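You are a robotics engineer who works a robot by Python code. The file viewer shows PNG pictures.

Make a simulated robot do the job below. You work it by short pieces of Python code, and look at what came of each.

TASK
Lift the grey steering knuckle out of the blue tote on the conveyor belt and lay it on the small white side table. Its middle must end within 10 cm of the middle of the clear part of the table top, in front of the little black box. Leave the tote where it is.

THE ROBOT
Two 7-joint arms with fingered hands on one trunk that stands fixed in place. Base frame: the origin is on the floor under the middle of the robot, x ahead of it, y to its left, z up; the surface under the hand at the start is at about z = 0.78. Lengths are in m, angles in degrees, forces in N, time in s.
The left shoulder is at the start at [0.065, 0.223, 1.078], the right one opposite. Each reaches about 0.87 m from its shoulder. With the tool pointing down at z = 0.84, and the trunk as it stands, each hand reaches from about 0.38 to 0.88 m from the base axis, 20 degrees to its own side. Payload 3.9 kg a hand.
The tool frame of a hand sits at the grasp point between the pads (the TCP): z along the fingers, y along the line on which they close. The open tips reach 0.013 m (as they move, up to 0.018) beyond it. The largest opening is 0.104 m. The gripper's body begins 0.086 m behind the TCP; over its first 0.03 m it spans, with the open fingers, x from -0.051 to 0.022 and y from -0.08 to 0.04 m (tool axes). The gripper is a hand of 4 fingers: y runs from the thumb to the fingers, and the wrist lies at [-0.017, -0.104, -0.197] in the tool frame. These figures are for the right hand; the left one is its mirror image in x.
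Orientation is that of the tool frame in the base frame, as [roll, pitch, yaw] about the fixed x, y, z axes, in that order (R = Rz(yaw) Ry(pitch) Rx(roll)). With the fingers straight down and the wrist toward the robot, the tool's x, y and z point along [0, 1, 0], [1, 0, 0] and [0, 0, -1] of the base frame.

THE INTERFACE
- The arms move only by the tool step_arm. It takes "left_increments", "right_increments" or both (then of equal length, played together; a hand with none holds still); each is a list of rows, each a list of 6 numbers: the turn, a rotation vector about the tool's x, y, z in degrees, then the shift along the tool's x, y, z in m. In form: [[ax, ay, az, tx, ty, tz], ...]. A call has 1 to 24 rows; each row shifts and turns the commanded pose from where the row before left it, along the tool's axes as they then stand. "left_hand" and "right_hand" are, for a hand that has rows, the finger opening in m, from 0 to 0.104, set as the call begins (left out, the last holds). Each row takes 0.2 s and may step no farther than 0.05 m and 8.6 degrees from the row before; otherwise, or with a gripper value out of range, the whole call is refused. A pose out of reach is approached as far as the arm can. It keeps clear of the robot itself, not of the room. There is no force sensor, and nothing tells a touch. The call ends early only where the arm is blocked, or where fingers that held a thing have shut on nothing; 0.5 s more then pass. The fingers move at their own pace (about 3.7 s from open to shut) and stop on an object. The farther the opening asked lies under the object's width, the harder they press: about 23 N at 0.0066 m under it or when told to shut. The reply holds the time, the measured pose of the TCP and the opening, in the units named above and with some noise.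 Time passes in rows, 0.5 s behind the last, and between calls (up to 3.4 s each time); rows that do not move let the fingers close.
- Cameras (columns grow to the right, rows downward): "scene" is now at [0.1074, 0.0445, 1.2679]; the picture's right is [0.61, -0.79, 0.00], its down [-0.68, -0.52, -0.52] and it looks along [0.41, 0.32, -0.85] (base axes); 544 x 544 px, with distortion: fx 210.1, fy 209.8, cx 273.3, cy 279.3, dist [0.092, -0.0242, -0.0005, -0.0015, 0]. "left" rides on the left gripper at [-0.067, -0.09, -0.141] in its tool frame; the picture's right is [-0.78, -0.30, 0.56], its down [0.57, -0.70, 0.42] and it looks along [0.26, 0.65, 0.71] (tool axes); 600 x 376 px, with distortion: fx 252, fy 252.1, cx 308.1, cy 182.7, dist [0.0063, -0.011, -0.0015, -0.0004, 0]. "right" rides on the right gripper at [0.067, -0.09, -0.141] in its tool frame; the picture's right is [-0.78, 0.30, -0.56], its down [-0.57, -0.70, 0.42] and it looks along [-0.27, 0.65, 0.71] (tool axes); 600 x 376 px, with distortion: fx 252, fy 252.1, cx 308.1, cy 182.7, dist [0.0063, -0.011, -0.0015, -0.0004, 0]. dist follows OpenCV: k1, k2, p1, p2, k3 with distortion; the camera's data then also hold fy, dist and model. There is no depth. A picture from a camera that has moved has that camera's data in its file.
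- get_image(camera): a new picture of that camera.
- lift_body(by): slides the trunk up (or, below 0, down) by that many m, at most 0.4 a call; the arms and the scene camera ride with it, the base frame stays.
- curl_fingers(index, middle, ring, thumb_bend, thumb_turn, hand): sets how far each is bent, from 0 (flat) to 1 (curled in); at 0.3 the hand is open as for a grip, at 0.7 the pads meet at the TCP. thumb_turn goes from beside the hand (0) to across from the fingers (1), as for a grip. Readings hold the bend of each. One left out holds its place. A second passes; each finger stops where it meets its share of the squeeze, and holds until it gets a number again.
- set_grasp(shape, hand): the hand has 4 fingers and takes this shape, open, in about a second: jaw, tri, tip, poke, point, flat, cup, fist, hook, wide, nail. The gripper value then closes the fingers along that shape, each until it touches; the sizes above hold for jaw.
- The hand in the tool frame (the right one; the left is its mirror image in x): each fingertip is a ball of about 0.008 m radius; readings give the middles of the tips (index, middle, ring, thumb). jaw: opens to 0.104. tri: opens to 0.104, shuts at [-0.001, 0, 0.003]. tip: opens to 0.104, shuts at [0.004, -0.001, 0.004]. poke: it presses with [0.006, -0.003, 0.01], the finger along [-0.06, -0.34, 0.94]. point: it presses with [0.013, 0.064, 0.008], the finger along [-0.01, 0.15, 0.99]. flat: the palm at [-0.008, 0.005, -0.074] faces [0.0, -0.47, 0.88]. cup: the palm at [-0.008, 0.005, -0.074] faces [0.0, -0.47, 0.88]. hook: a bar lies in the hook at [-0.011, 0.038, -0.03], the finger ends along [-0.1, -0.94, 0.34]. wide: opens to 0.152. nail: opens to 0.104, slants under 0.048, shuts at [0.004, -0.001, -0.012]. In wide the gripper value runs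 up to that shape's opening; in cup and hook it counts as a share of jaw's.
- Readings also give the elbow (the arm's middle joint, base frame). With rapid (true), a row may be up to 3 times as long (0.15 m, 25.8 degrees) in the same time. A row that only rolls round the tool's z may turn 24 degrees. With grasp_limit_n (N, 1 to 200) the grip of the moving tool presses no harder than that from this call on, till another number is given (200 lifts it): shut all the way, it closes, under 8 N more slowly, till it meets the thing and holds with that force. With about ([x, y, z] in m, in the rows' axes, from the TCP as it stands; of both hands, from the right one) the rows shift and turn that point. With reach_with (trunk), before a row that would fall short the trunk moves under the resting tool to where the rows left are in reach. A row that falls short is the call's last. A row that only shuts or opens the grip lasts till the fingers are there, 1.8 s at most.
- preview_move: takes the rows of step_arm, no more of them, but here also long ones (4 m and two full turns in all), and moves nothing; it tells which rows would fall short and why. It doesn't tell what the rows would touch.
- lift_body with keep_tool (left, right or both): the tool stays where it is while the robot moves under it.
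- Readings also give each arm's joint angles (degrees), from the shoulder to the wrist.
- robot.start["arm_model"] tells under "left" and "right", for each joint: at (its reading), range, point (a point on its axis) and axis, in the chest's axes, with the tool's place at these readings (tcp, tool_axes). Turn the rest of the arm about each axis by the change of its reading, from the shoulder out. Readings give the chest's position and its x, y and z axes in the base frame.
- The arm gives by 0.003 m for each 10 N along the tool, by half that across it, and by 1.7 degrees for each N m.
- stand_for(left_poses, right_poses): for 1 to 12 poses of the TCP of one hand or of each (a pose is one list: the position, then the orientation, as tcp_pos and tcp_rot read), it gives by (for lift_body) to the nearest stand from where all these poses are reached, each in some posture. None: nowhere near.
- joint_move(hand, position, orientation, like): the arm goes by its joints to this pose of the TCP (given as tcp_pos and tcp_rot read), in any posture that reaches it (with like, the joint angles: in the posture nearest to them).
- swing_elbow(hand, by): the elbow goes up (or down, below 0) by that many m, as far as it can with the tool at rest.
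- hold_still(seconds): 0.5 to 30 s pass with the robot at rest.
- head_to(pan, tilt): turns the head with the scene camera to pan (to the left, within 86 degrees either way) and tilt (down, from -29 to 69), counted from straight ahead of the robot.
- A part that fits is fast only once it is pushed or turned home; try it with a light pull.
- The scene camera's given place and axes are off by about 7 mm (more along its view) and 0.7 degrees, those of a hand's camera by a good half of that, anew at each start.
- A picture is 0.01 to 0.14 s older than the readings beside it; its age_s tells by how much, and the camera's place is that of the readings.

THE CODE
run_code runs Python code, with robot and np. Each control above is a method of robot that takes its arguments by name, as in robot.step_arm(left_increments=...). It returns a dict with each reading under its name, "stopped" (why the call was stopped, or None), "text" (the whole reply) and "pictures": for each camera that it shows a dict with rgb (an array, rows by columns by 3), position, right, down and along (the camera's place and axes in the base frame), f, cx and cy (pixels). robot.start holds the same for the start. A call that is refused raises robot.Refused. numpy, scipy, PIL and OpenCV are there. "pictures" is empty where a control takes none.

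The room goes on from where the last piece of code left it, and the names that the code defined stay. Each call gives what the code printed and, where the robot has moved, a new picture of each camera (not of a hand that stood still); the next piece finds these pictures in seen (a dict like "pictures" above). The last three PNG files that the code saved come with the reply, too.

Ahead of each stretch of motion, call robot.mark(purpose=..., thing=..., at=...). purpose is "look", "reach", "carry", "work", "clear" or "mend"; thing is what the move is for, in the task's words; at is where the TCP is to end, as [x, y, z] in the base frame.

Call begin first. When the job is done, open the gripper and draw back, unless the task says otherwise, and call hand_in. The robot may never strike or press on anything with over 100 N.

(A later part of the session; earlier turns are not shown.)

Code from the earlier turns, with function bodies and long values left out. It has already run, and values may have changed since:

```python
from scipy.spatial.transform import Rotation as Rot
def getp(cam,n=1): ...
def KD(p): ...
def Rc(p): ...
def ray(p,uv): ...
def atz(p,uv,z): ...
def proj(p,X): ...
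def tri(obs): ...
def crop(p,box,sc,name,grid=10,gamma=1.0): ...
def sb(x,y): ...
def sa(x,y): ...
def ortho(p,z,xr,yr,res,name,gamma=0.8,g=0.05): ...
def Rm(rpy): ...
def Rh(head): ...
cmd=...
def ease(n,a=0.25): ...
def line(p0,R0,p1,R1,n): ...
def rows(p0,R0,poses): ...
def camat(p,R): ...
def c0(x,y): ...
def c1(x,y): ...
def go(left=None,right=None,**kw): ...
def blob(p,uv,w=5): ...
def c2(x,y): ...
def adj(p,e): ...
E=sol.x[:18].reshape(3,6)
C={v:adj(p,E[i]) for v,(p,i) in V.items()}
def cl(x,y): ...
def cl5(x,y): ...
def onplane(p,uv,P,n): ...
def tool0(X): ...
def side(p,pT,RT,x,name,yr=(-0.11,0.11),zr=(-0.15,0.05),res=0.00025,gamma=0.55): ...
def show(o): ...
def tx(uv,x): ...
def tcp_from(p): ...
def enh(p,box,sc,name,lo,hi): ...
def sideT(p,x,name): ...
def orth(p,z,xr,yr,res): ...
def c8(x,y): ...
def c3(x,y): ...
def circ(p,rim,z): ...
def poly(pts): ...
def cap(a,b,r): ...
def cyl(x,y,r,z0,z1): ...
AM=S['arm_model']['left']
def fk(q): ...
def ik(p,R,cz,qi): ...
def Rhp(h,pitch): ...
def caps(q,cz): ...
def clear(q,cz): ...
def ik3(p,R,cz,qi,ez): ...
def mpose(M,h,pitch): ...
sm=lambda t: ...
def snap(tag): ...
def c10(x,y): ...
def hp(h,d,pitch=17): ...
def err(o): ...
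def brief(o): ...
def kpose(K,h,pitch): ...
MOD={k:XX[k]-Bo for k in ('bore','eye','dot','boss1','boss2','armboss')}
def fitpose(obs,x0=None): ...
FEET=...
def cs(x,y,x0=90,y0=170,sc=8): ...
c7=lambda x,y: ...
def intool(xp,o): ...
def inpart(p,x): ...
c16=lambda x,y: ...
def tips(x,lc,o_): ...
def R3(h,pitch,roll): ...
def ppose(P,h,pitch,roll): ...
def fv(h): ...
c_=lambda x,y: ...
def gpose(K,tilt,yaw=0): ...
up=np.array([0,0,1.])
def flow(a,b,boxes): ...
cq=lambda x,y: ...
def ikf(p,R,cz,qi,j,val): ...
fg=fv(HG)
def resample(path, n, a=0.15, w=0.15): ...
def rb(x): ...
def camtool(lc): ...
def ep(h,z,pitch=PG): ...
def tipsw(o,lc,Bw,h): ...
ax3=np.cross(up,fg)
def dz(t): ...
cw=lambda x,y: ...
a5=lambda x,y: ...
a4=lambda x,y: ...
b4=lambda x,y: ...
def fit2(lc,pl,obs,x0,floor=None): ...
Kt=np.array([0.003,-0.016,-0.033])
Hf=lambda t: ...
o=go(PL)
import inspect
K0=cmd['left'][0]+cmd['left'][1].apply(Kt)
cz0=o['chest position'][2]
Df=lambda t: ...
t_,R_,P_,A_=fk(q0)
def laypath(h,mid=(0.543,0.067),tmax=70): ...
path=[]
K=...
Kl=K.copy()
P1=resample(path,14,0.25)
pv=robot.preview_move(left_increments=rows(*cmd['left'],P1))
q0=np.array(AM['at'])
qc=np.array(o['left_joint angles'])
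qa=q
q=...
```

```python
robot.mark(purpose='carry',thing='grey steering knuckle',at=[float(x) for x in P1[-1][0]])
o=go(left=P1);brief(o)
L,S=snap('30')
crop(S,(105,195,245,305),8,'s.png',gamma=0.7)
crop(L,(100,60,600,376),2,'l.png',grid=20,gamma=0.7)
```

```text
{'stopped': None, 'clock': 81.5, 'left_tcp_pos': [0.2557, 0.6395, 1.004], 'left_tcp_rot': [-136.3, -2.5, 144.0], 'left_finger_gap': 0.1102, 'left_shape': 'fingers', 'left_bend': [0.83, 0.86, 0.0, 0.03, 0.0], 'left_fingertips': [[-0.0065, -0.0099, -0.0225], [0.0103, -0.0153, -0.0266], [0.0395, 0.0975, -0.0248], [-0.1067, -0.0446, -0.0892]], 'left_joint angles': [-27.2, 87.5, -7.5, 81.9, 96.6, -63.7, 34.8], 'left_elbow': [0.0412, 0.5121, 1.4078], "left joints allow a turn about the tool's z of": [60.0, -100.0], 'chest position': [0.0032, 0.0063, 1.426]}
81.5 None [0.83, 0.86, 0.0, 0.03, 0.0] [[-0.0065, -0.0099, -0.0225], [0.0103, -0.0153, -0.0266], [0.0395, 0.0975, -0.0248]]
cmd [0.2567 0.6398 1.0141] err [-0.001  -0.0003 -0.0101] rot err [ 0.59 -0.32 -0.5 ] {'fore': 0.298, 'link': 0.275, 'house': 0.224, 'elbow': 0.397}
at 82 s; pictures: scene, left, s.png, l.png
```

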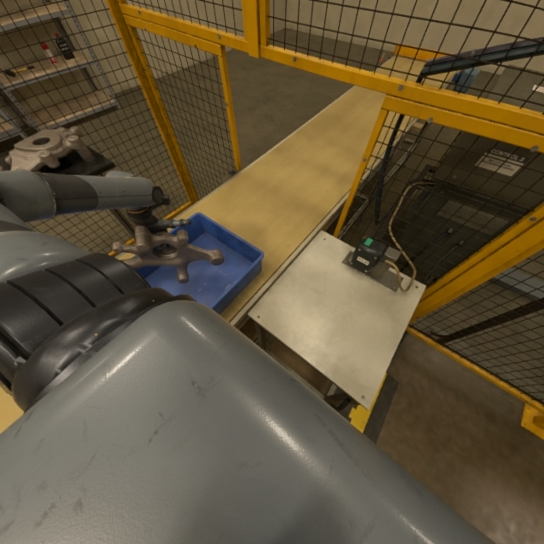

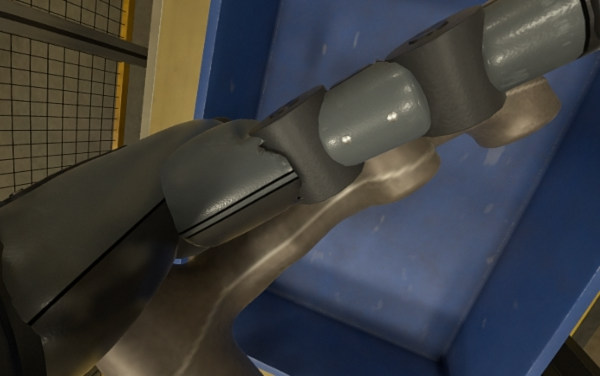

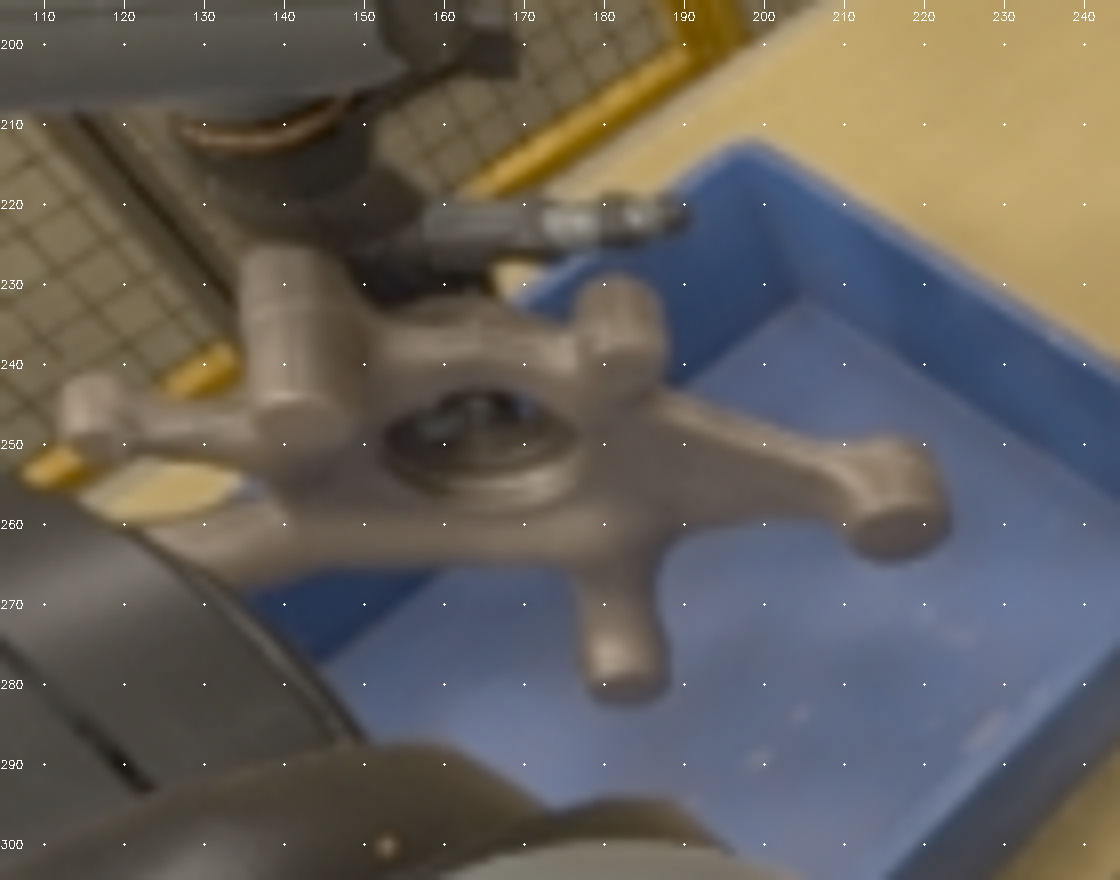

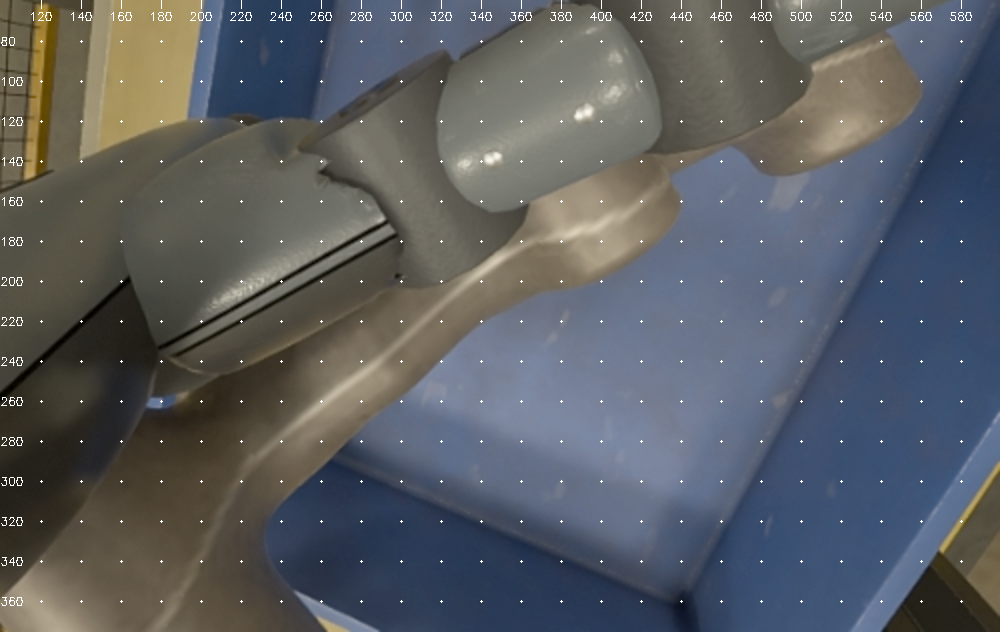

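```python
MOD['eyef']=FEET['eye'];MOD['lugf']=FEET['lug'];MOD['armf']=FEET['arm']
xi=np.r_[0.27,0.66,1.0,(Rot.from_rotvec(ax3*np.radians(75))*Rot.from_euler('z',-26,degrees=True)).as_rotvec()]
obs=[(S,'foot',(142,247),1),(S,'eyef',(216,261),1),(S,'lugf',(182.5,279.5),1),(S,'boss1',(182,231.5),.7),(S,'boss2',(141,227),.7),(S,'eye',(214.5,252),.5),(S,'armboss',(116,243),.5)]
x30=fitpose(obs,xi);tips(x30,L,o['left_fingertips'][:2])
Rp=Rot.from_rotvec(x30[3:]);print('tilt',np.degrees(np.arccos(Rp.apply([0,0,1])[2])),Rp.as_matrix())
for k in MOD: print(k,proj(L,x30[:3]+Rp.apply(MOD[k]))[0].round(),proj(S,x30[:3]+Rp.apply(MOD[k]))[0].round(1))
enh(S,(140,225,190,270),20,'s.png',10,130)
L2,S2=snap('30b');print(np.abs(L2['rgb'].astype(float)-L['rgb']).mean())
```

```text
bore [0.2813 0.6735 1.0124] rpy [-84.9   8.7 -36. ] res 0.7
{'boss2': array([0.204, 0.621, 1.094]), 'eye': array([0.362, 0.521, 0.935]), 'lug': array([0.242, 0.62 , 0.852]), 'arm': array([0.09 , 0.718, 0.988])}
[[ 0.003  -0.0197 -0.0331]
 [-0.0144 -0.0247 -0.0337]
 [ 0.0074  0.0001 -0.0016]
 [-0.0121  0.0058 -0.0013]]
bore in tool [-0.0017  0.0264 -0.0348]
tilt 84.94712656787983 [[ 0.8002 -0.0693  0.5958]
 [-0.5805  0.1604  0.7983]
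 [-0.1509 -0.9846  0.0881]]
bore [267. 187.] [164.1 241.5]
eye [492.  82.] [214.7 252.4]
dot [424. 117.] [199.9 250.9]
boss1 [369. 117.] [181.6 231.5]
boss2 [121. 321.] [140.8 227.9]
armboss [103. 344.] [116.1 242.4]
foot [262. 467.] [142.1 246.7]
lug [337. 185.] [181.7 274.1]
nub [279. 195.] [164.  258.6]
L1 [304. 157.] [174.9 248.9]
L2 [302. 159.] [174.4 250.2]
four [256. 195.] [160.2 247.7]
speck [234. 222.] [150.6 251.8]
kink [299. 262.] [163.1 236.1]
sp2 [226. 316.] [150.1 236.4]
eyef [521. 128.] [216.3 261. ]
lugf [350. 201.] [182.4 279.4]
armf [189. 351.] [109.7 274.2]
0.4901699172576832
at 82 s; pictures: s.png
```

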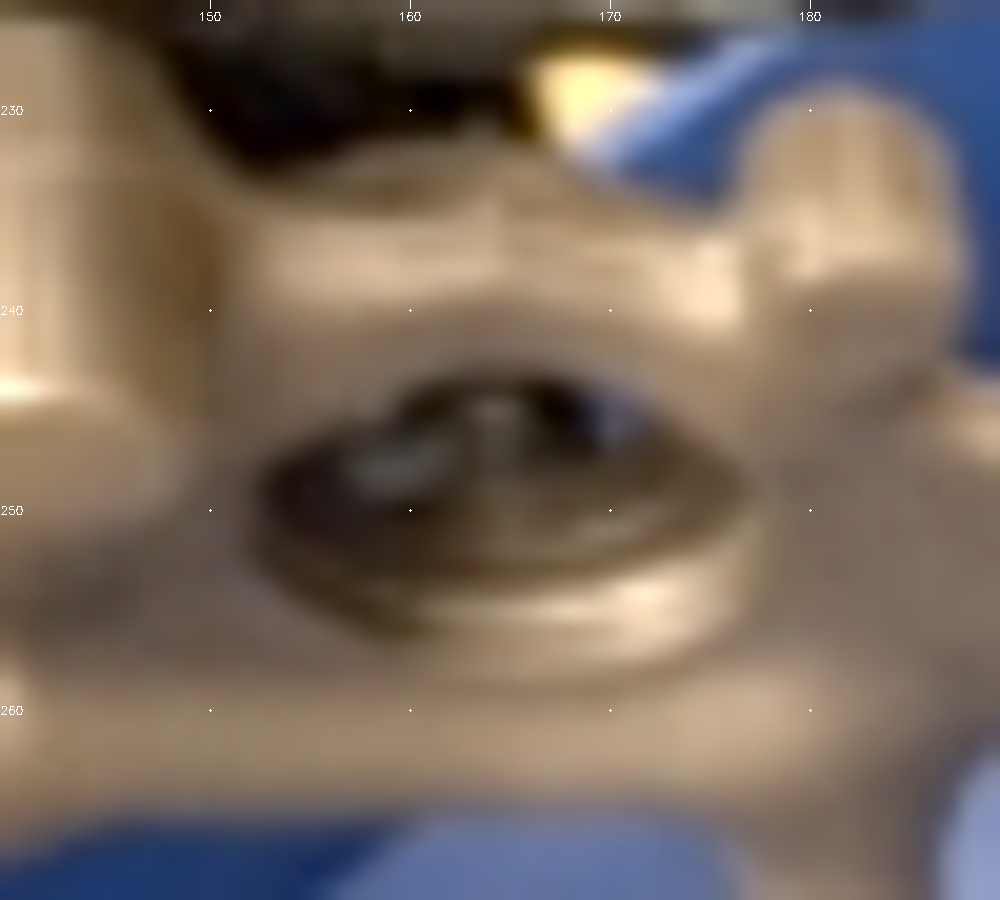

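```python
Kc=cmd['left'][0]+cmd['left'][1].apply(Kt);print(Kc)
qc=np.array(o['left_joint angles']);cz0=o['chest position'][2]
from scipy.interpolate import BSpline
def bez(cp,u):
    from math import comb
    n=len(cp)-1;return sum(comb(n,i)*u**i*(1-u)**(n-i)*np.array(cp[i],float) for i in range(n+1))
sm=lambda u:(lambda v:v*v*(3-2*v))(np.clip(u,0,1))
def carry(h,Kend,tilt=70):
    cp=[Kc,Kc+up*0.12,Kc+up*0.19,[0.33,0.56,1.21],[0.52,0.42,1.19],Kend+[-0.03,0.10,0.13],Kend]
    return [gpose(bez(cp,u),70+(tilt-70)*sm((u-.3)/.7),(h-60)*sm((u-.25)/.7)) for u in np.linspace(0,1,120)]
def lay(h,mid,tilt=70):
    f=fv(h-5);Lc=np.r_[mid,0.78]+f*0.14
    return [gpose(Lc-f*Df(t)+up*(Hf(min(t,75))+0.004),min(tilt,t+2-17*sm((t-50)/35)),h-60) for t in np.linspace(85,0,60)]
for h,mid in ((20,(0.52,0.08)),(30,(0.525,0.08)),(40,(0.53,0.08))):
    lp=lay(h,mid);Ke=lp[0][0]+lp[0][1].apply(Kt)+up*0.03
    cp_=carry(h,Ke)
    W=resample(cp_,14,0.01)+resample(lp,10,0.01)
    pv=robot.preview_move(left_increments=rows(*cmd['left'],W));print(h,Ke,pv['text'],[k for k in pv])
    q=qc.copy()
    for i,(p,R) in enumerate(cp_[::2]+lp[::2]+lp[-1:]):
        q,e=ik(p,R,cz0,q)
        if i%10==0: print('  ',p,q.round(),round(e))
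```

```text
[0.262  0.6495 1.0492]
20 [0.6913 0.1259 1.0214] left hand would fall short: row 13, 14, 15 (row 13: the arm is stretched; short by 0.031 m and 0.0 degrees; another posture of the arm reaches the last pose; with reach_with the robot looks for a place from which the rows are in reach)
left fingertips at the last pose, as now bent (base frame): [[0.476, 0.059, 0.829], [0.464, 0.074, 0.833], [0.553, 0.13, 0.881], [0.456, -0.06, 0.861]] ['stopped', 'text', 'left hand would fall short', 'left fingertips at the last pose, as now bent (base frame)', 'pictures']
   [0.2567 0.6398 1.0141] [-27.  88.  -7.  81.  97. -64.  34.] 0
   [0.2629 0.6327 1.1109] [-55.  92.  27.  89. 101. -72.  36.] 0
   [0.3008 0.5927 1.1572] [-57.  93.  37.  96. 100. -79.  43.] 0
   [0.3833 0.5088 1.162 ] [-55. 114.  31.  98. 112. -69.  45.] 0
   [0.4999 0.3858 1.1365] [-63. 144.  35.  93. 127. -53.  44.] 20
   [0.6159 0.2425 1.0813] [-63. 144.  40. 110.  97. -30.  71.] 126
   [0.6811 0.1219 0.9563] [-63. 144.  33. 118.  63. -17. 104.] 269
   [0.5894 0.0981 0.9441] [-63. 144.  30. 124.  45. -19. 118.] 229
   [0.5218 0.0815 0.891 ] [-63. 144.  22. 129.  11. -25. 142.] 247
   [0.4889 0.0739 0.8157] [-63. 144.  15. 131. -10. -31. 154.] 318
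30 [0.6857 0.155  1.0214] left hand would fall short: row 13, 14, 15 (row 13: the arm is stretched; short by 0.018 m and 0.0 degrees; another posture of the arm reaches the last pose; with reach_with the robot looks for a place from which the rows are in reach)
left fingertips at the last pose, as now bent (base frame): [[0.485, 0.052, 0.829], [0.471, 0.064, 0.833], [0.549, 0.135, 0.881], [0.486, -0.069, 0.861]] ['stopped', 'text', 'left hand would fall short', 'left fingertips at the last pose, as now bent (base frame)', 'pictures']
   [0.2567 0.6398 1.0141] [-27.  88.  -7.  81.  97. -64.  34.] 0
   [0.2629 0.6328 1.1109] [-55.  92.  27.  89. 101. -72.  36.] 0
   [0.3007 0.5932 1.1572] [-57.  93.  37.  96. 100. -79.  43.] 0
   [0.3831 0.5118 1.162 ] [-55. 113.  31.  98. 112. -69.  47.] 0
   [0.4987 0.3953 1.1365] [-63. 144.  34.  92. 129. -53.  47.] 17
   [0.6126 0.2628 1.0813] [-63. 144.  38. 108. 100. -31.  76.] 117
   [0.6764 0.1492 0.9563] [-63. 144.  32. 117.  66. -17. 110.] 255
   [0.5903 0.1099 0.9441] [-63. 144.  30. 124.  49. -20. 125.] 224
   [0.5266 0.0818 0.891 ] [-63. 144.  23. 130.  18. -27. 146.] 251
   [0.4954 0.0686 0.8157] [-63. 144.  17. 132.  -1. -32. 155.] 327
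40 [0.6753 0.1817 1.0214] left hand would fall short: row 14 (row 14: the arm is stretched; short by 0.048 m and 0.0 degrees; another posture of the arm reaches the last pose; with reach_with the robot looks for a place from which the rows are in reach)
left fingertips at the last pose, as now bent (base frame): [[0.496, 0.045, 0.829], [0.48, 0.055, 0.832], [0.544, 0.138, 0.88], [0.518, -0.073, 0.861]] ['stopped', 'text', 'left hand would fall short', 'left fingertips at the last pose, as now bent (base frame)', 'pictures']
   [0.2567 0.6398 1.0141] [-27.  88.  -7.  81.  97. -64.  34.] 0
   [0.2628 0.6328 1.1109] [-55.  92.  27.  89. 101. -72.  36.] 0
   [0.3006 0.5937 1.1572] [-57.  93.  37.  96. 100. -79.  44.] 0
   [0.3824 0.5145 1.162 ] [-55. 113.  31.  98. 112. -70.  50.] 0
   [0.4958 0.4041 1.1365] [-63. 144.  32.  90. 132. -53.  51.] 14
   [0.6058 0.2816 1.0813] [-63. 144.  37. 107. 104. -32.  81.] 107
   [0.667  0.1744 0.9563] [-63. 144.  31. 116.  69. -17. 116.] 239
   [0.5891 0.1207 0.9441] [-63. 144.  29. 124.  52. -21. 131.] 218
   [0.5312 0.0821 0.891 ] [-63. 144.  24. 131.  25. -28. 149.] 256
   [0.5028 0.0637 0.8157] [-63. 144.  18. 133.   8. -34. 157.] 335
at 82 s; pictures: scene
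```

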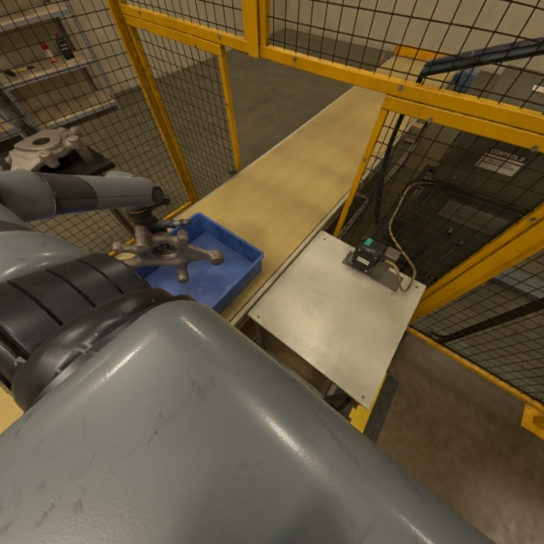

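```python
def carry(h,Kend,tilt=70):
    cp=[Kc,Kc+up*0.11,Kc+up*0.18,[0.33,0.58,1.21],[0.50,0.47,1.20],Kend+[-0.06,0.12,0.02],Kend]
    return [gpose(bez(cp,u),70+(tilt-70)*sm((u-.3)/.7),(h-60)*sm((u-.25)/.7)) for u in np.linspace(0,1,120)]
sh=np.array([0.0645,0.2227,cz0])
for h,mid,dz in ((30,(0.535,0.075),0.15),(35,(0.535,0.075),0.15),(40,(0.535,0.075),0.15),(45,(0.535,0.075),0.15)):
    lp=[(p+up*dz,R) for p,R in lay(h,mid)];Ke=lp[0][0]+lp[0][1].apply(Kt)+up*0.04+fv(h)*0.015
    cp_=carry(h,Ke)
    W=resample(cp_,14,0.01)+resample(lp,10,0.01)
    pv=robot.preview_move(left_increments=rows(*cmd['left'],W));print(h,Ke,pv['text'])
    print([round(float(np.linalg.norm(p+R.apply([0.017,-0.104,-0.197])-sh)),3) for p,R in W])
```

```text
30 [0.7087 0.1575 1.1814] left hand would fall short: row 14 (row 14: the arm is stretched; short by 0.045 m and 0.0 degrees; another posture of the arm reaches the last pose; with reach_with the robot looks for a place from which the rows are in reach)
left fingertips at the last pose, as now bent (base frame): [[0.496, 0.046, 0.979], [0.481, 0.058, 0.983], [0.559, 0.129, 1.03], [0.496, -0.074, 1.011]]
[0.537, 0.521, 0.508, 0.501, 0.501, 0.507, 0.519, 0.535, 0.555, 0.578, 0.604, 0.632, 0.661, 0.69, 0.639, 0.603, 0.57, 0.534, 0.503, 0.48, 0.468, 0.467, 0.477, 0.498]
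35 [0.7009 0.1723 1.1814] left hand would fall short: row 14 (row 14: the arm is stretched; short by 0.023 m and 0.0 degrees; another posture of the arm reaches the last pose; with reach_with the robot looks for a place from which the rows are in reach)
left fingertips at the last pose, as now bent (base frame): [[0.498, 0.043, 0.979], [0.483, 0.054, 0.983], [0.555, 0.131, 1.031], [0.509, -0.077, 1.011]]
[0.537, 0.522, 0.509, 0.502, 0.502, 0.507, 0.518, 0.533, 0.552, 0.574, 0.599, 0.625, 0.652, 0.679, 0.63, 0.596, 0.565, 0.532, 0.504, 0.484, 0.475, 0.477, 0.489, 0.512]
40 [0.6918 0.1864 1.1814] every row is in reach
left fingertips at the last pose, as now bent (base frame): [[0.501, 0.04, 0.979], [0.485, 0.049, 0.983], [0.549, 0.132, 1.031], [0.522, -0.079, 1.011]]
[0.538, 0.523, 0.51, 0.503, 0.502, 0.507, 0.516, 0.53, 0.548, 0.569, 0.592, 0.617, 0.642, 0.667, 0.621, 0.589, 0.56, 0.53, 0.505, 0.489, 0.483, 0.487, 0.502, 0.526]
45 [0.6815 0.1996 1.1814] every row is in reach
left fingertips at the last pose, as now bent (base frame): [[0.504, 0.037, 0.979], [0.487, 0.045, 0.982], [0.544, 0.133, 1.03], [0.536, -0.08, 1.011]]
[0.538, 0.523, 0.51, 0.503, 0.502, 0.506, 0.514, 0.527, 0.544, 0.563, 0.584, 0.607, 0.631, 0.654, 0.611, 0.581, 0.554, 0.528, 0.506, 0.494, 0.491, 0.498, 0.515, 0.54]
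at 82 s; pictures: scene
```

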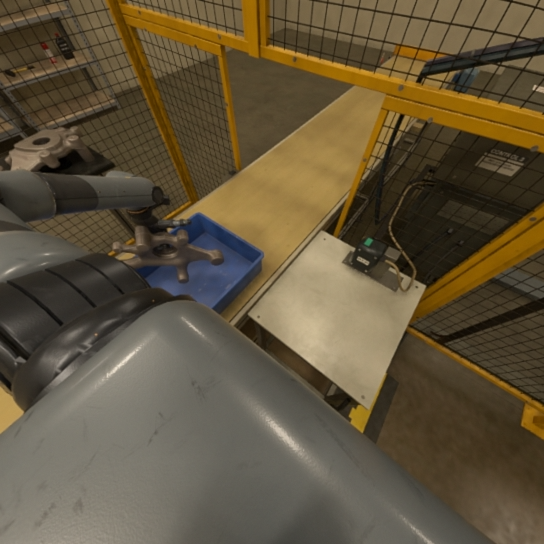

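```python
for h,mid,dz in ((50,(0.535,0.07),0.15),(55,(0.535,0.07),0.15)):
    lp=[(p+up*dz,R) for p,R in lay(h,mid)];Ke=lp[0][0]+lp[0][1].apply(Kt)+up*0.04+fv(h)*0.012
    cp_=carry(h,Ke)
    W=resample(cp_,12,0.01)+resample(lp,12,0.01)
    pv=robot.preview_move(left_increments=rows(*cmd['left'],W));print(h,Ke,pv['text'])
    print([round(float(np.linalg.norm(p+R.apply([0.017,-0.104,-0.197])-sh)),3) for p,R in W])
h=50;lp=[(p+up*dz,R) for p,R in lay(h,mid)];Ke=lp[0][0]+lp[0][1].apply(Kt)+up*0.04+fv(h)*0.012
cp_=carry(h,Ke);W=resample(cp_,24,0.25)
pts={k:cmd['left'][1].inv().apply(x30[:3]+Rp.apply(v)-cmd['left'][0]) for k,v in FEET.items()}
Pp=np.array([cmd['left'][0]]*2+[w[0] for w in W]+[W[-1][0]])
acc=np.diff(Pp,2,axis=0)/0.04
for (p,R),a,v in zip(W,acc,np.linalg.norm(np.diff(Pp,axis=0),axis=1)[1:]): print(p.round(3),round(v,3),a.round(2),(p+R.apply(pts['lug'])).round(3),(p+R.apply(pts['eye'])).round(3))
```

```text
50 [0.6681 0.2046 1.1814] every row is in reach
left fingertips at the last pose, as now bent (base frame): [[0.508, 0.029, 0.979], [0.49, 0.035, 0.983], [0.539, 0.128, 1.031], [0.55, -0.084, 1.011]]
[0.536, 0.519, 0.506, 0.501, 0.503, 0.511, 0.525, 0.542, 0.564, 0.587, 0.612, 0.638, 0.605, 0.581, 0.561, 0.541, 0.523, 0.509, 0.502, 0.501, 0.506, 0.518, 0.535, 0.557]
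55 [0.6559 0.2157 1.1814] every row is in reach
left fingertips at the last pose, as now bent (base frame): [[0.512, 0.026, 0.979], [0.494, 0.032, 0.982], [0.534, 0.128, 1.03], [0.563, -0.083, 1.011]]
[0.536, 0.52, 0.507, 0.501, 0.502, 0.509, 0.521, 0.537, 0.556, 0.577, 0.599, 0.623, 0.593, 0.571, 0.553, 0.536, 0.521, 0.51, 0.506, 0.508, 0.516, 0.53, 0.549, 0.572]
[0.257 0.64  1.017] 0.003 [ 0.   -0.    0.08] [0.242 0.62  0.856] [0.362 0.521 0.939]
[0.257 0.64  1.027] 0.01 [ 0.   -0.    0.17] [0.242 0.619 0.866] [0.362 0.521 0.949]
[0.257 0.64  1.044] 0.017 [ 0.   -0.    0.17] [0.242 0.619 0.882] [0.363 0.521 0.965]
[0.258 0.639 1.067] 0.023 [ 0.02 -0.01  0.16] [0.243 0.619 0.905] [0.363 0.52  0.988]
[0.261 0.636 1.096] 0.03 [ 0.06 -0.06  0.16] [0.246 0.616 0.935] [0.367 0.517 1.018]
[0.272 0.626 1.129] 0.036 [ 0.2  -0.18  0.08] [0.258 0.605 0.967] [0.378 0.507 1.05 ]
[0.296 0.605 1.152] 0.039 [ 0.32 -0.27 -0.24] [0.282 0.585 0.99 ] [0.401 0.485 1.073]
[0.325 0.58  1.163] 0.04 [ 0.12 -0.1  -0.31] [0.31  0.56  1.001] [0.428 0.459 1.084]
[0.355 0.554 1.167] 0.04 [ 0.02 -0.02 -0.15] [0.339 0.535 1.005] [0.456 0.431 1.089]
[0.384 0.528 1.169] 0.04 [-0.   -0.01 -0.07] [0.369 0.509 1.007] [0.483 0.403 1.09 ]
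[0.414 0.501 1.169] 0.04 [-0.01 -0.01 -0.04] [0.398 0.482 1.007] [0.51  0.375 1.091]
[0.442 0.474 1.169] 0.04 [-0.01 -0.01 -0.02] [0.426 0.455 1.007] [0.537 0.346 1.09 ]
[0.471 0.447 1.168] 0.04 [-0.01 -0.01 -0.01] [0.454 0.428 1.006] [0.563 0.317 1.089]
[0.498 0.418 1.166] 0.04 [-0.02 -0.02 -0.01] [0.481 0.4   1.004] [0.588 0.287 1.087]
[0.525 0.389 1.165] 0.04 [-0.02 -0.02 -0.01] [0.508 0.371 1.003] [0.614 0.257 1.086]
[0.551 0.359 1.163] 0.04 [-0.02 -0.02 -0.01] [0.534 0.342 1.001] [0.638 0.226 1.084]
[0.576 0.329 1.161] 0.04 [-0.03 -0.02 -0.01] [0.559 0.311 0.999] [0.662 0.194 1.082]
[0.6   0.297 1.158] 0.04 [-0.03 -0.02 -0.01] [0.582 0.279 0.996] [0.684 0.162 1.079]
[0.62  0.267 1.155] 0.036 [-0.08  0.04 -0.01] [0.603 0.25  0.994] [0.704 0.132 1.077]
[0.636 0.242 1.153] 0.03 [-0.12  0.12  0.  ] [0.618 0.225 0.991] [0.719 0.106 1.074]
[0.648 0.222 1.15 ] 0.023 [-0.11  0.13  0.  ] [0.63  0.205 0.988] [0.731 0.086 1.071]
[0.655 0.208 1.148] 0.017 [-0.09  0.14  0.01] [0.638 0.19  0.986] [0.739 0.072 1.069]
[0.66  0.199 1.147] 0.01 [-0.08  0.14  0.02] [0.642 0.181 0.985] [0.743 0.063 1.068]
[0.661 0.196 1.146] 0.003 [-0.08  0.15  0.02] [0.644 0.178 0.985] [0.745 0.06  1.068]
at 82 s; pictures: scene
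```

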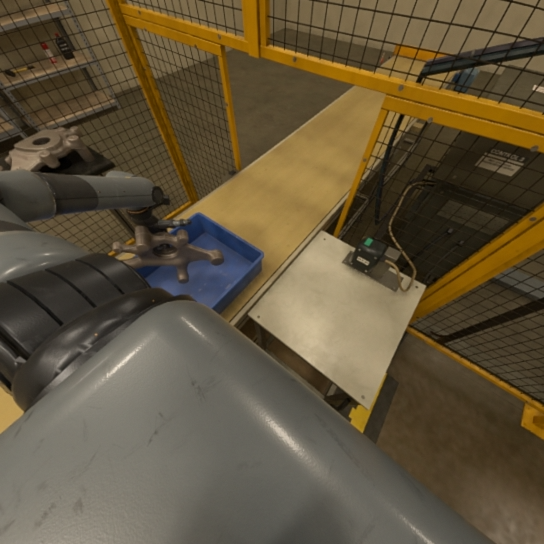

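```python
pv=robot.preview_move(left_increments=rows(*cmd['left'],W));print(pv['text'])
assert 'every row is in reach' in pv['text']
robot.mark(purpose='carry',thing='grey steering knuckle',at=[float(x) for x in W[-1][0]])
o=go(left=W);brief(o)
L,S=snap('31')
crop(S,(230,160,430,340),6,'s.png',gamma=0.8)
crop(L,(100,60,600,376),2,'l.png',grid=20,gamma=0.7)
```

```text
every row is in reach
left fingertips at the last pose, as now bent (base frame): [[0.674, 0.195, 1.168], [0.661, 0.208, 1.175], [0.697, 0.285, 1.097], [0.76, 0.134, 1.235]]
{'stopped': None, 'clock': 87.5, 'left_tcp_pos': [0.6645, 0.1964, 1.1312], 'left_tcp_rot': [-135.9, -2.9, 134.0], 'left_finger_gap': 0.1104, 'left_shape': 'fingers', 'left_bend': [0.83, 0.85, 0.0, 0.03, 0.0], 'left_fingertips': [[-0.0065, -0.0099, -0.0225], [0.0117, -0.0138, -0.0272], [0.0395, 0.0975, -0.0248], [-0.1067, -0.0446, -0.0892]], 'left_joint angles': [63.0, 32.4, -44.6, 53.2, 67.5, -98.3, 69.5], 'left_elbow': [0.3511, 0.3048, 1.3504], "left joints allow a turn about the tool's z of": [80.0, -20.0], 'chest position': [0.0071, 0.0009, 1.428]}
87.5 None [0.83, 0.85, 0.0, 0.03, 0.0] [[-0.0065, -0.0099, -0.0225], [0.0117, -0.0138, -0.0272], [0.0395, 0.0975, -0.0248]]
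cmd [0.6613 0.196  1.1463] err [ 0.0032  0.0004 -0.0151] rot err [ 0.99 -0.03 -0.77] {'fore': 0.395, 'link': 0.449, 'house': 0.401, 'elbow': 0.395}
at 88 s; pictures: scene, right, left, s.png, l.png
```

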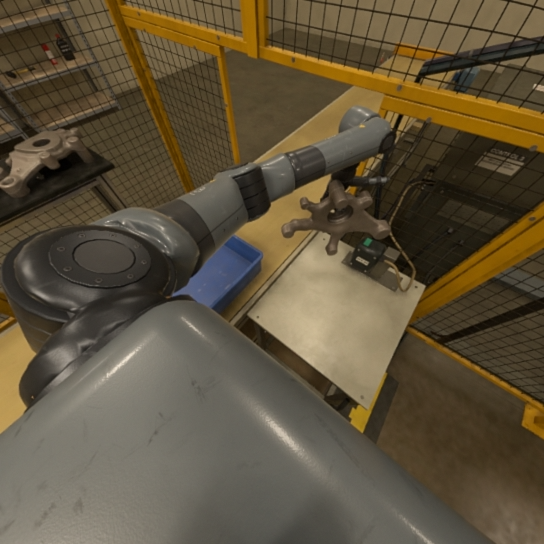

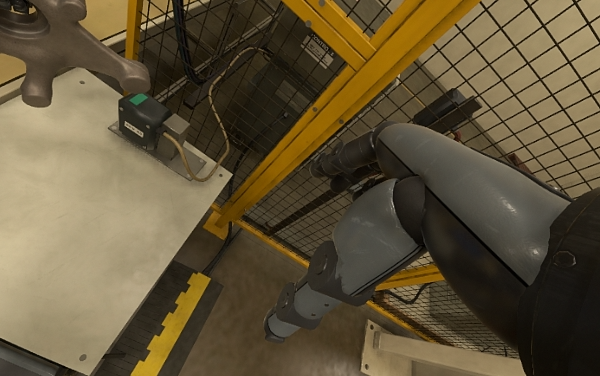

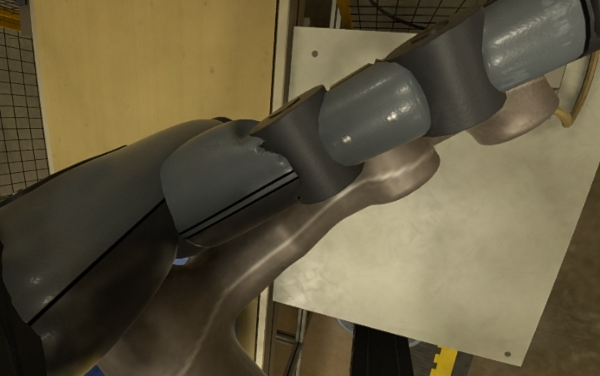

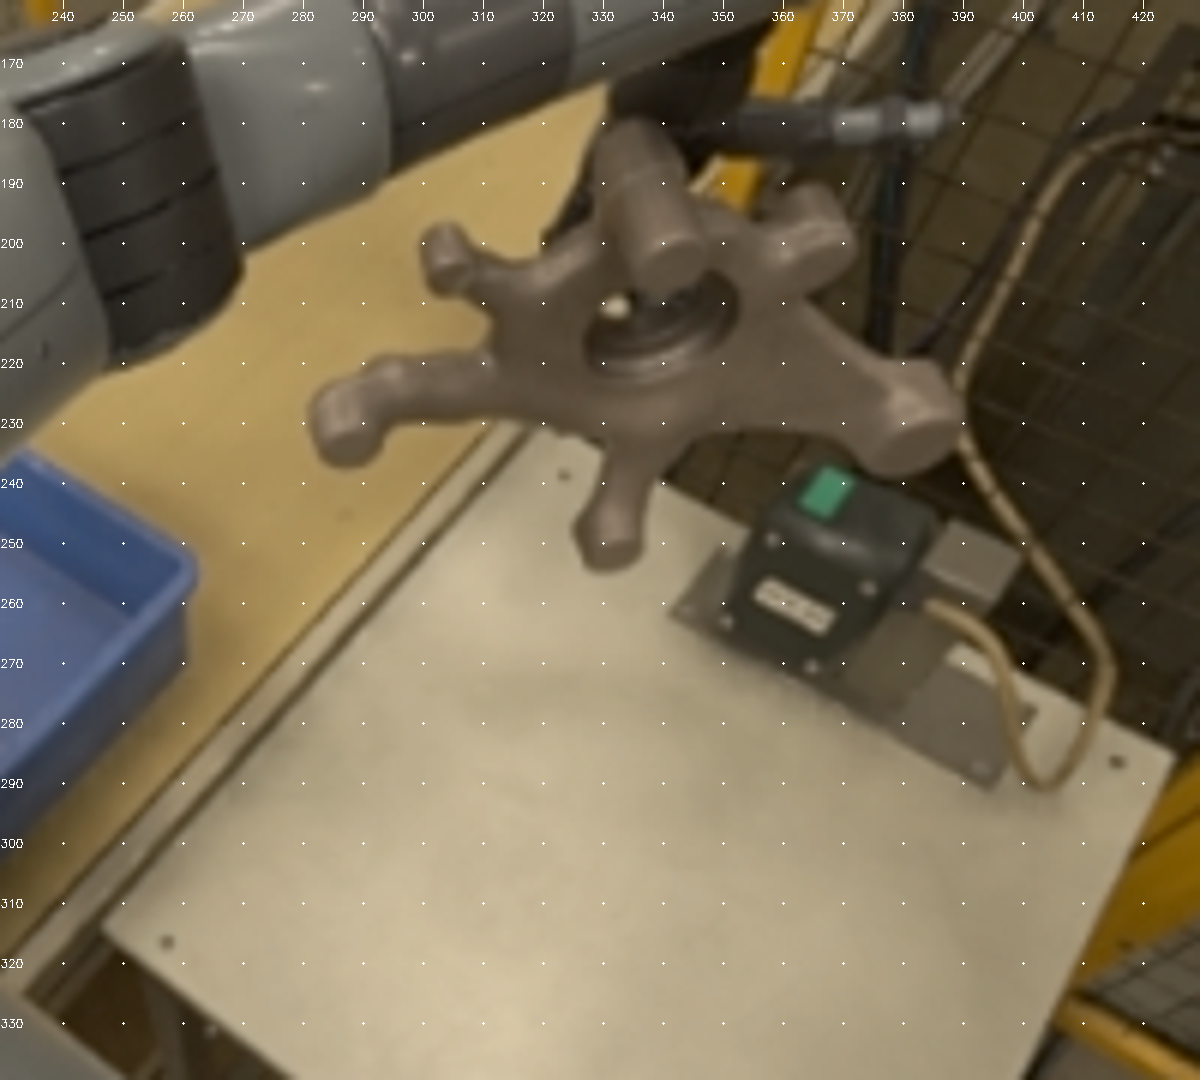

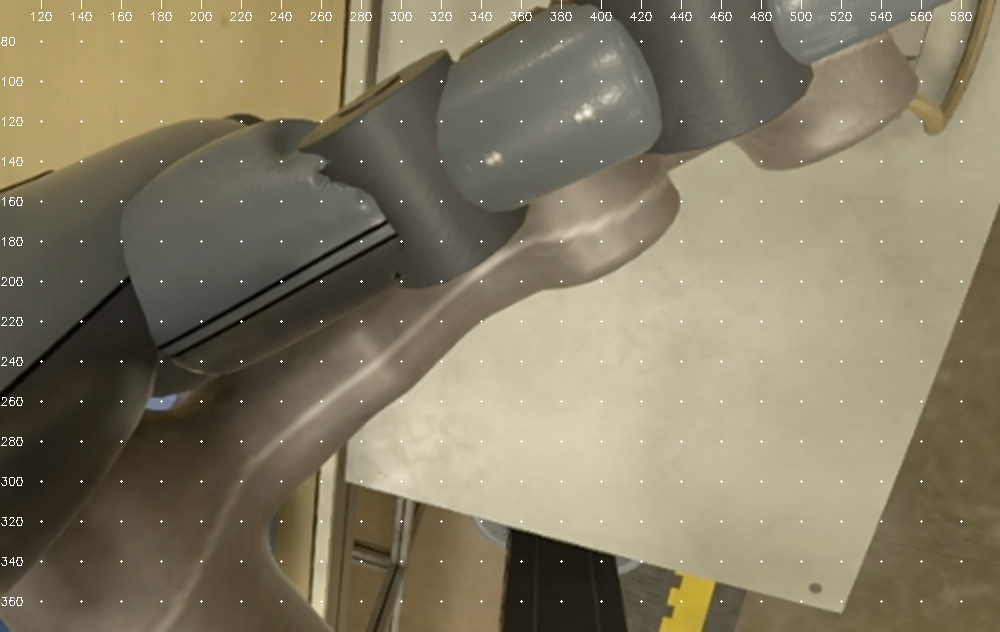

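```python
xi=np.r_[0.69,0.22,1.14,(Rot.from_euler('z',-10,degrees=True)*Rp).as_rotvec()]
obs=[(S,'foot',(341,203.5),1),(S,'eyef',(381.7,232.8),1),(S,'lugf',(331,251.5),1),(S,'boss1',(363,195),.5),(S,'boss2',(335,184),.5),(S,'armf',(287.7,233.2),1),(S,'armboss',(303.5,199.5),.5)]
x31=fitpose(obs,xi);tips(x31,L,o['left_fingertips'][:2])
Rp=Rot.from_rotvec(x31[3:]);print('tilt',np.degrees(np.arccos(Rp.apply([0,0,1])[2])),Rp.as_matrix())
print('eye top',x31[:3]+Rp.apply(MOD['eye']))
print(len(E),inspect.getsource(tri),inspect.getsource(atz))
Rr=getp('right',4);Rr=adj(Rr,E[2]) if len(E)>2 else Rr
crop(Rr,(0,30,200,200),6,'r.png',gamma=0.6)
crop(S,(330,220,420,300),12,'s.png',gamma=0.6)
```

```text
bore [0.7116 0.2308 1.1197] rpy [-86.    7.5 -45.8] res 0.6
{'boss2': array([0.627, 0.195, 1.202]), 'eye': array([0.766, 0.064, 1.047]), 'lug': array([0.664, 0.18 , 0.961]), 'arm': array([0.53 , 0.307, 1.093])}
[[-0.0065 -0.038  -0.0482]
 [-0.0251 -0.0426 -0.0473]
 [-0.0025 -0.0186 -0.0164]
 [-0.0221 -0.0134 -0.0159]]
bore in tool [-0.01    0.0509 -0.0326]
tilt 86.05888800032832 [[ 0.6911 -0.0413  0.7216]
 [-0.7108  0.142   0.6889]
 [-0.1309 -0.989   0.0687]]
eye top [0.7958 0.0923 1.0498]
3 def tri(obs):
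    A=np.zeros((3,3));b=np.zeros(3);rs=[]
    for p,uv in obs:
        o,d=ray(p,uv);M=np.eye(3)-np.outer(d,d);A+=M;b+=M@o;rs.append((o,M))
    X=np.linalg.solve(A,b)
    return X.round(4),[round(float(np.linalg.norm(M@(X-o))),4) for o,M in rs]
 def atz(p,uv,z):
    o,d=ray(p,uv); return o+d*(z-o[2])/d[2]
at 88 s; pictures: r.png, s.png
```

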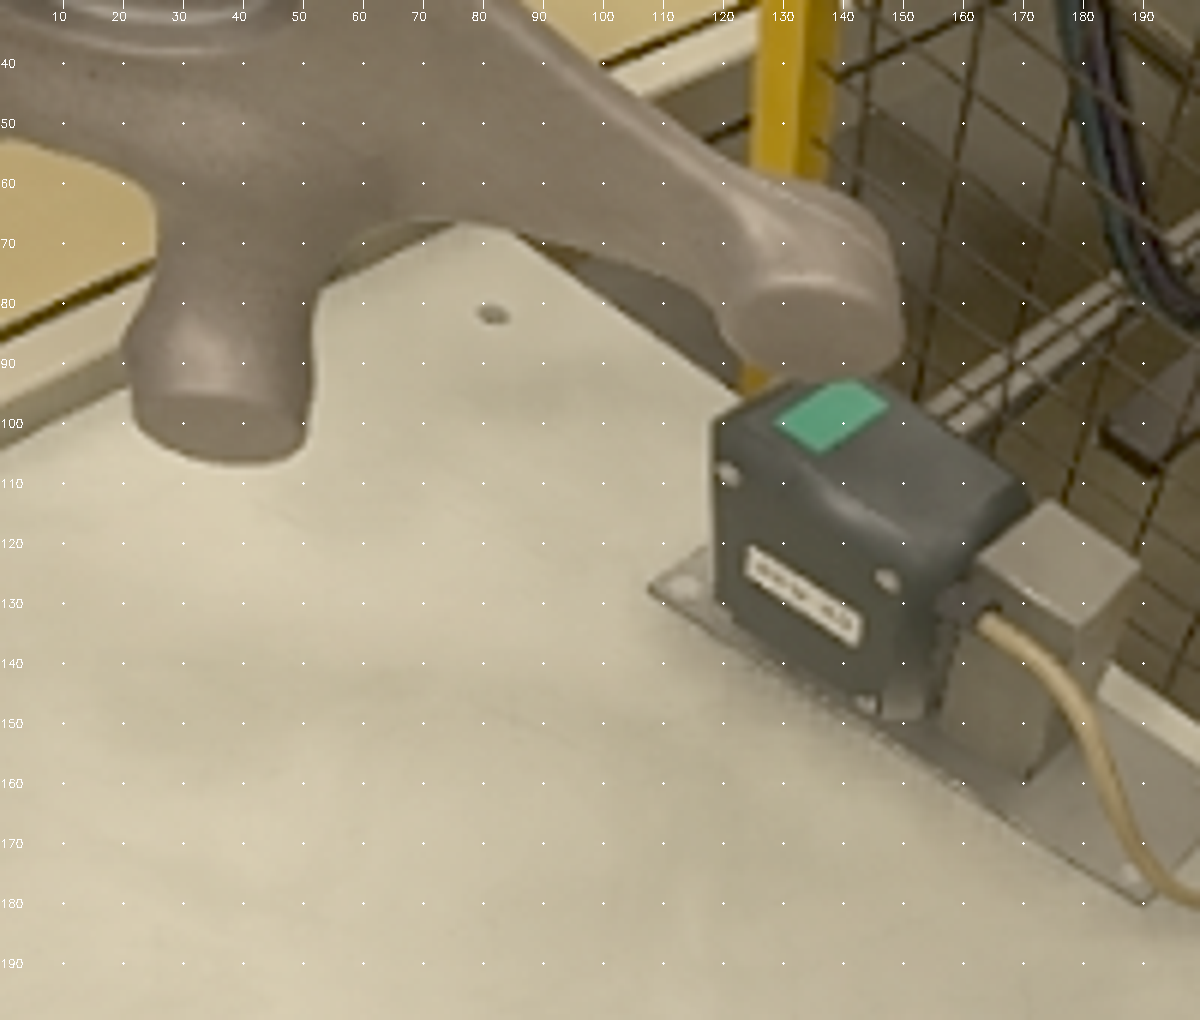

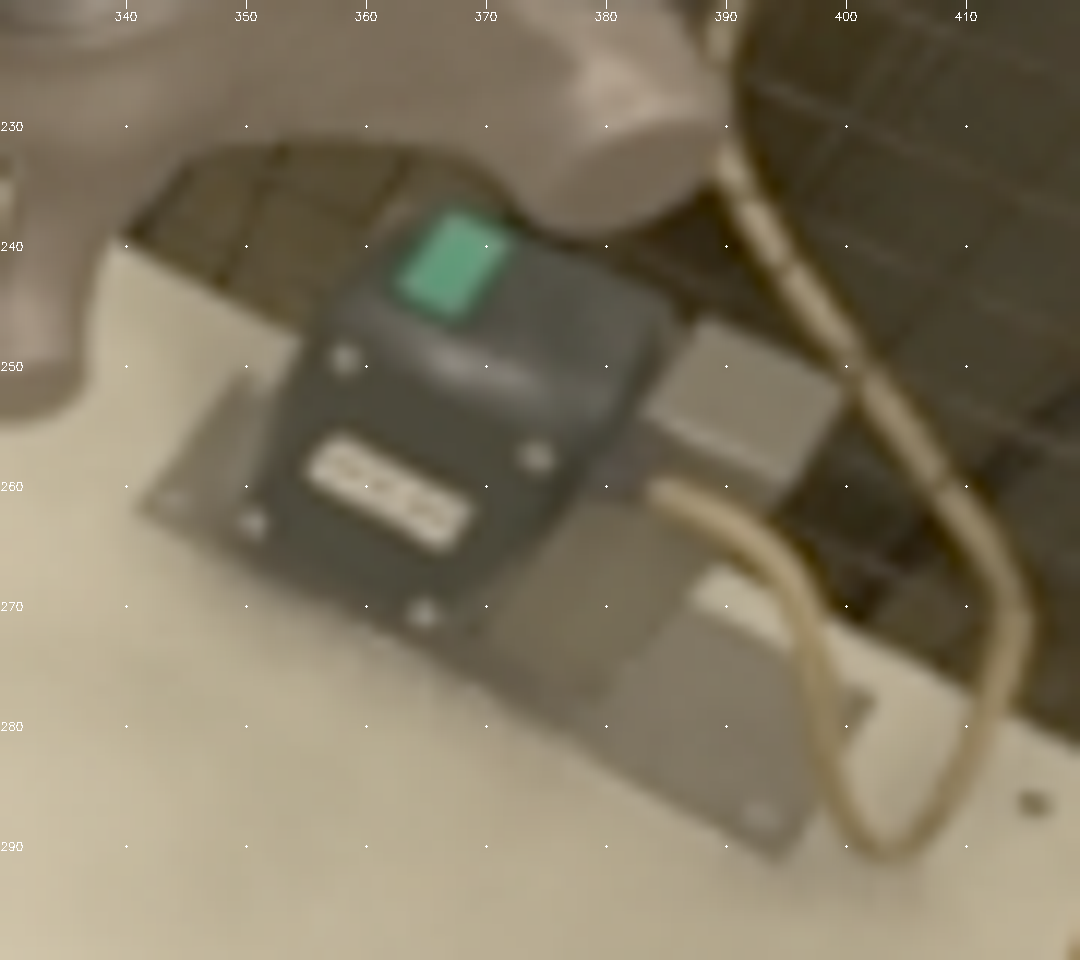

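```python
for k,a,b in (('eyef',(381.5,234),(135,85)),('lugf',(331,251.8),(36.5,101)),('screwTL',(358.3,249.3),(121,108.3)),('screwTR',(374.3,257.4),(147.5,126.2)),('screwBR',(364.8,270.5),(144,146.7)),('green',(367,241.5),(138,98.5)),('plateL',(340.7,262),(107.5,127.7)),('plateR',(394.5,291),(190,180)),('tabscrew',(323.5,238.5),(81.6,81.8))):
    print(k,tri([(S,a),(Rr,b)]))
Rm_=Rm(o['left_tcp_rot']);pm=np.array(o['left_tcp_pos'])
print({k:(pm+Rm_.apply(v)+up*0.01).round(3) for k,v in pts.items()})
obs2=obs+[(Rr,'eyef',(135,85),1),(Rr,'lugf',(36.5,101),1)]
x31=fitpose(obs2,x31);tips(x31,L,o['left_fingertips'][:2]);Rp=Rot.from_rotvec(x31[3:]);print('eye top',x31[:3]+Rp.apply(MOD['eye']))
```

```text
eyef (array([0.7536, 0.0622, 1.0546]), [0.0001, 0.0001])
lugf (array([0.6499, 0.177 , 0.9713]), [0.0012, 0.0012])
screwTL (array([0.7752, 0.1059, 0.917 ]), [0.0001, 0.0001])
screwTR (array([0.7749, 0.0367, 0.9172]), [0.0001, 0.0001])
screwBR (array([0.7754, 0.0373, 0.8183]), [0.0006, 0.0006])
green (array([0.8158, 0.0946, 0.9351]), [0.0005, 0.0005])
plateL (array([0.7831, 0.1484, 0.7808]), [0.0003, 0.0003])
plateR (array([ 0.7834, -0.109 ,  0.7823]), [0.0003, 0.0003])
tabscrew (array([0.8616, 0.29  , 0.7801]), [0.0011, 0.0011])
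{'boss2': array([0.611, 0.187, 1.222]), 'eye': array([0.748, 0.061, 1.062]), 'lug': array([0.644, 0.178, 0.98 ]), 'arm': array([0.512, 0.301, 1.117])}
bore [0.6999 0.2281 1.1284] rpy [-86.4   8.3 -45.2] res 1.5
{'boss2': array([0.617, 0.191, 1.212]), 'eye': array([0.755, 0.063, 1.054]), 'lug': array([0.651, 0.177, 0.97 ]), 'arm': array([0.517, 0.302, 1.105])}
[[ 0.     -0.0292 -0.0388]
 [-0.0187 -0.0335 -0.0378]
 [ 0.0046 -0.0101 -0.0069]
 [-0.015  -0.0047 -0.0062]]
bore in tool [-0.0034  0.0377 -0.0315]
eye top [0.7846 0.0909 1.0566]
at 88 s; pictures: none, as the robot has not moved
```

```python
Qt=Rm_.inv().apply(x31[:3]+Rp.apply([-0.005,-0.027,-0.022])-pm);print('Qt',Qt)
p0,R0=cmd['left']
d=np.array([-0.053,0.017,-0.178])
cp=[p0,p0+[-0.04,0.012,-0.02],p0+[-0.053,0.017,-0.06],p0+d]
A1=resample([(bez(cp,u),R0) for u in np.linspace(0,1,60)],14,0.4)
for p,R in A1: print((p-p0).round(3))
pv=robot.preview_move(left_increments=rows(*cmd['left'],A1));print(pv['text'])
assert 'every row is in reach' in pv['text']
robot.mark(purpose='carry',thing='grey steering knuckle',at=[float(x) for x in A1[-1][0]])
o=go(left=A1);brief(o)
L,S=snap('32');Rr=adj(getp('right',4),E[2]);C['r32']=Rr
crop(S,(240,190,420,340),6,'s.png',gamma=0.8)
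crop(Rr,(0,40,200,220),6,'r.png',gamma=0.7)
```

```text
Qt [ 0.0003  0.001  -0.0332]
[-0.002  0.001 -0.001]
[-0.007  0.002 -0.004]
[-0.015  0.005 -0.01 ]
[-0.025  0.008 -0.02 ]
[-0.035  0.011 -0.036]
[-0.043  0.013 -0.057]
[-0.048  0.015 -0.08 ]
[-0.05   0.016 -0.103]
[-0.052  0.017 -0.126]
[-0.053  0.017 -0.145]
[-0.053  0.017 -0.159]
[-0.053  0.017 -0.17 ]
[-0.053  0.017 -0.176]
[-0.053  0.017 -0.178]
every row is in reach
left fingertips at the last pose, as now bent (base frame): [[0.621, 0.213, 0.99], [0.609, 0.225, 0.996], [0.644, 0.303, 0.92], [0.706, 0.152, 1.057]]
{'stopped': None, 'clock': 90.9, 'left_tcp_pos': [0.6099, 0.2137, 0.9552], 'left_tcp_rot': [-135.9, -2.9, 134.0], 'left_finger_gap': 0.1104, 'left_shape': 'fingers', 'left_bend': [0.83, 0.85, 0.0, 0.03, 0.0], 'left_fingertips': [[-0.0065, -0.0099, -0.0225], [0.0117, -0.0138, -0.0272], [0.0395, 0.0975, -0.0248], [-0.1072, -0.0454, -0.0886]], 'left_joint angles': [48.1, 29.4, -49.3, 51.1, 62.5, -81.2, 66.7], 'left_elbow': [0.3141, 0.3094, 1.2787], "left joints allow a turn about the tool's z of": [70.0, -20.0], 'chest position': [0.0067, 0.0008, 1.4284]}
90.9 None [0.83, 0.85, 0.0, 0.03, 0.0] [[-0.0065, -0.0099, -0.0225], [0.0117, -0.0138, -0.0272], [0.0395, 0.0975, -0.0248]]
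cmd [0.6083 0.213  0.9683] err [ 0.0016  0.0007 -0.0131] rot err [ 0.99 -0.03 -0.77] {'fore': 0.282, 'link': 0.274, 'house': 0.231, 'elbow': 0.29}
at 91 s; pictures: scene, left, s.png, r.png
```

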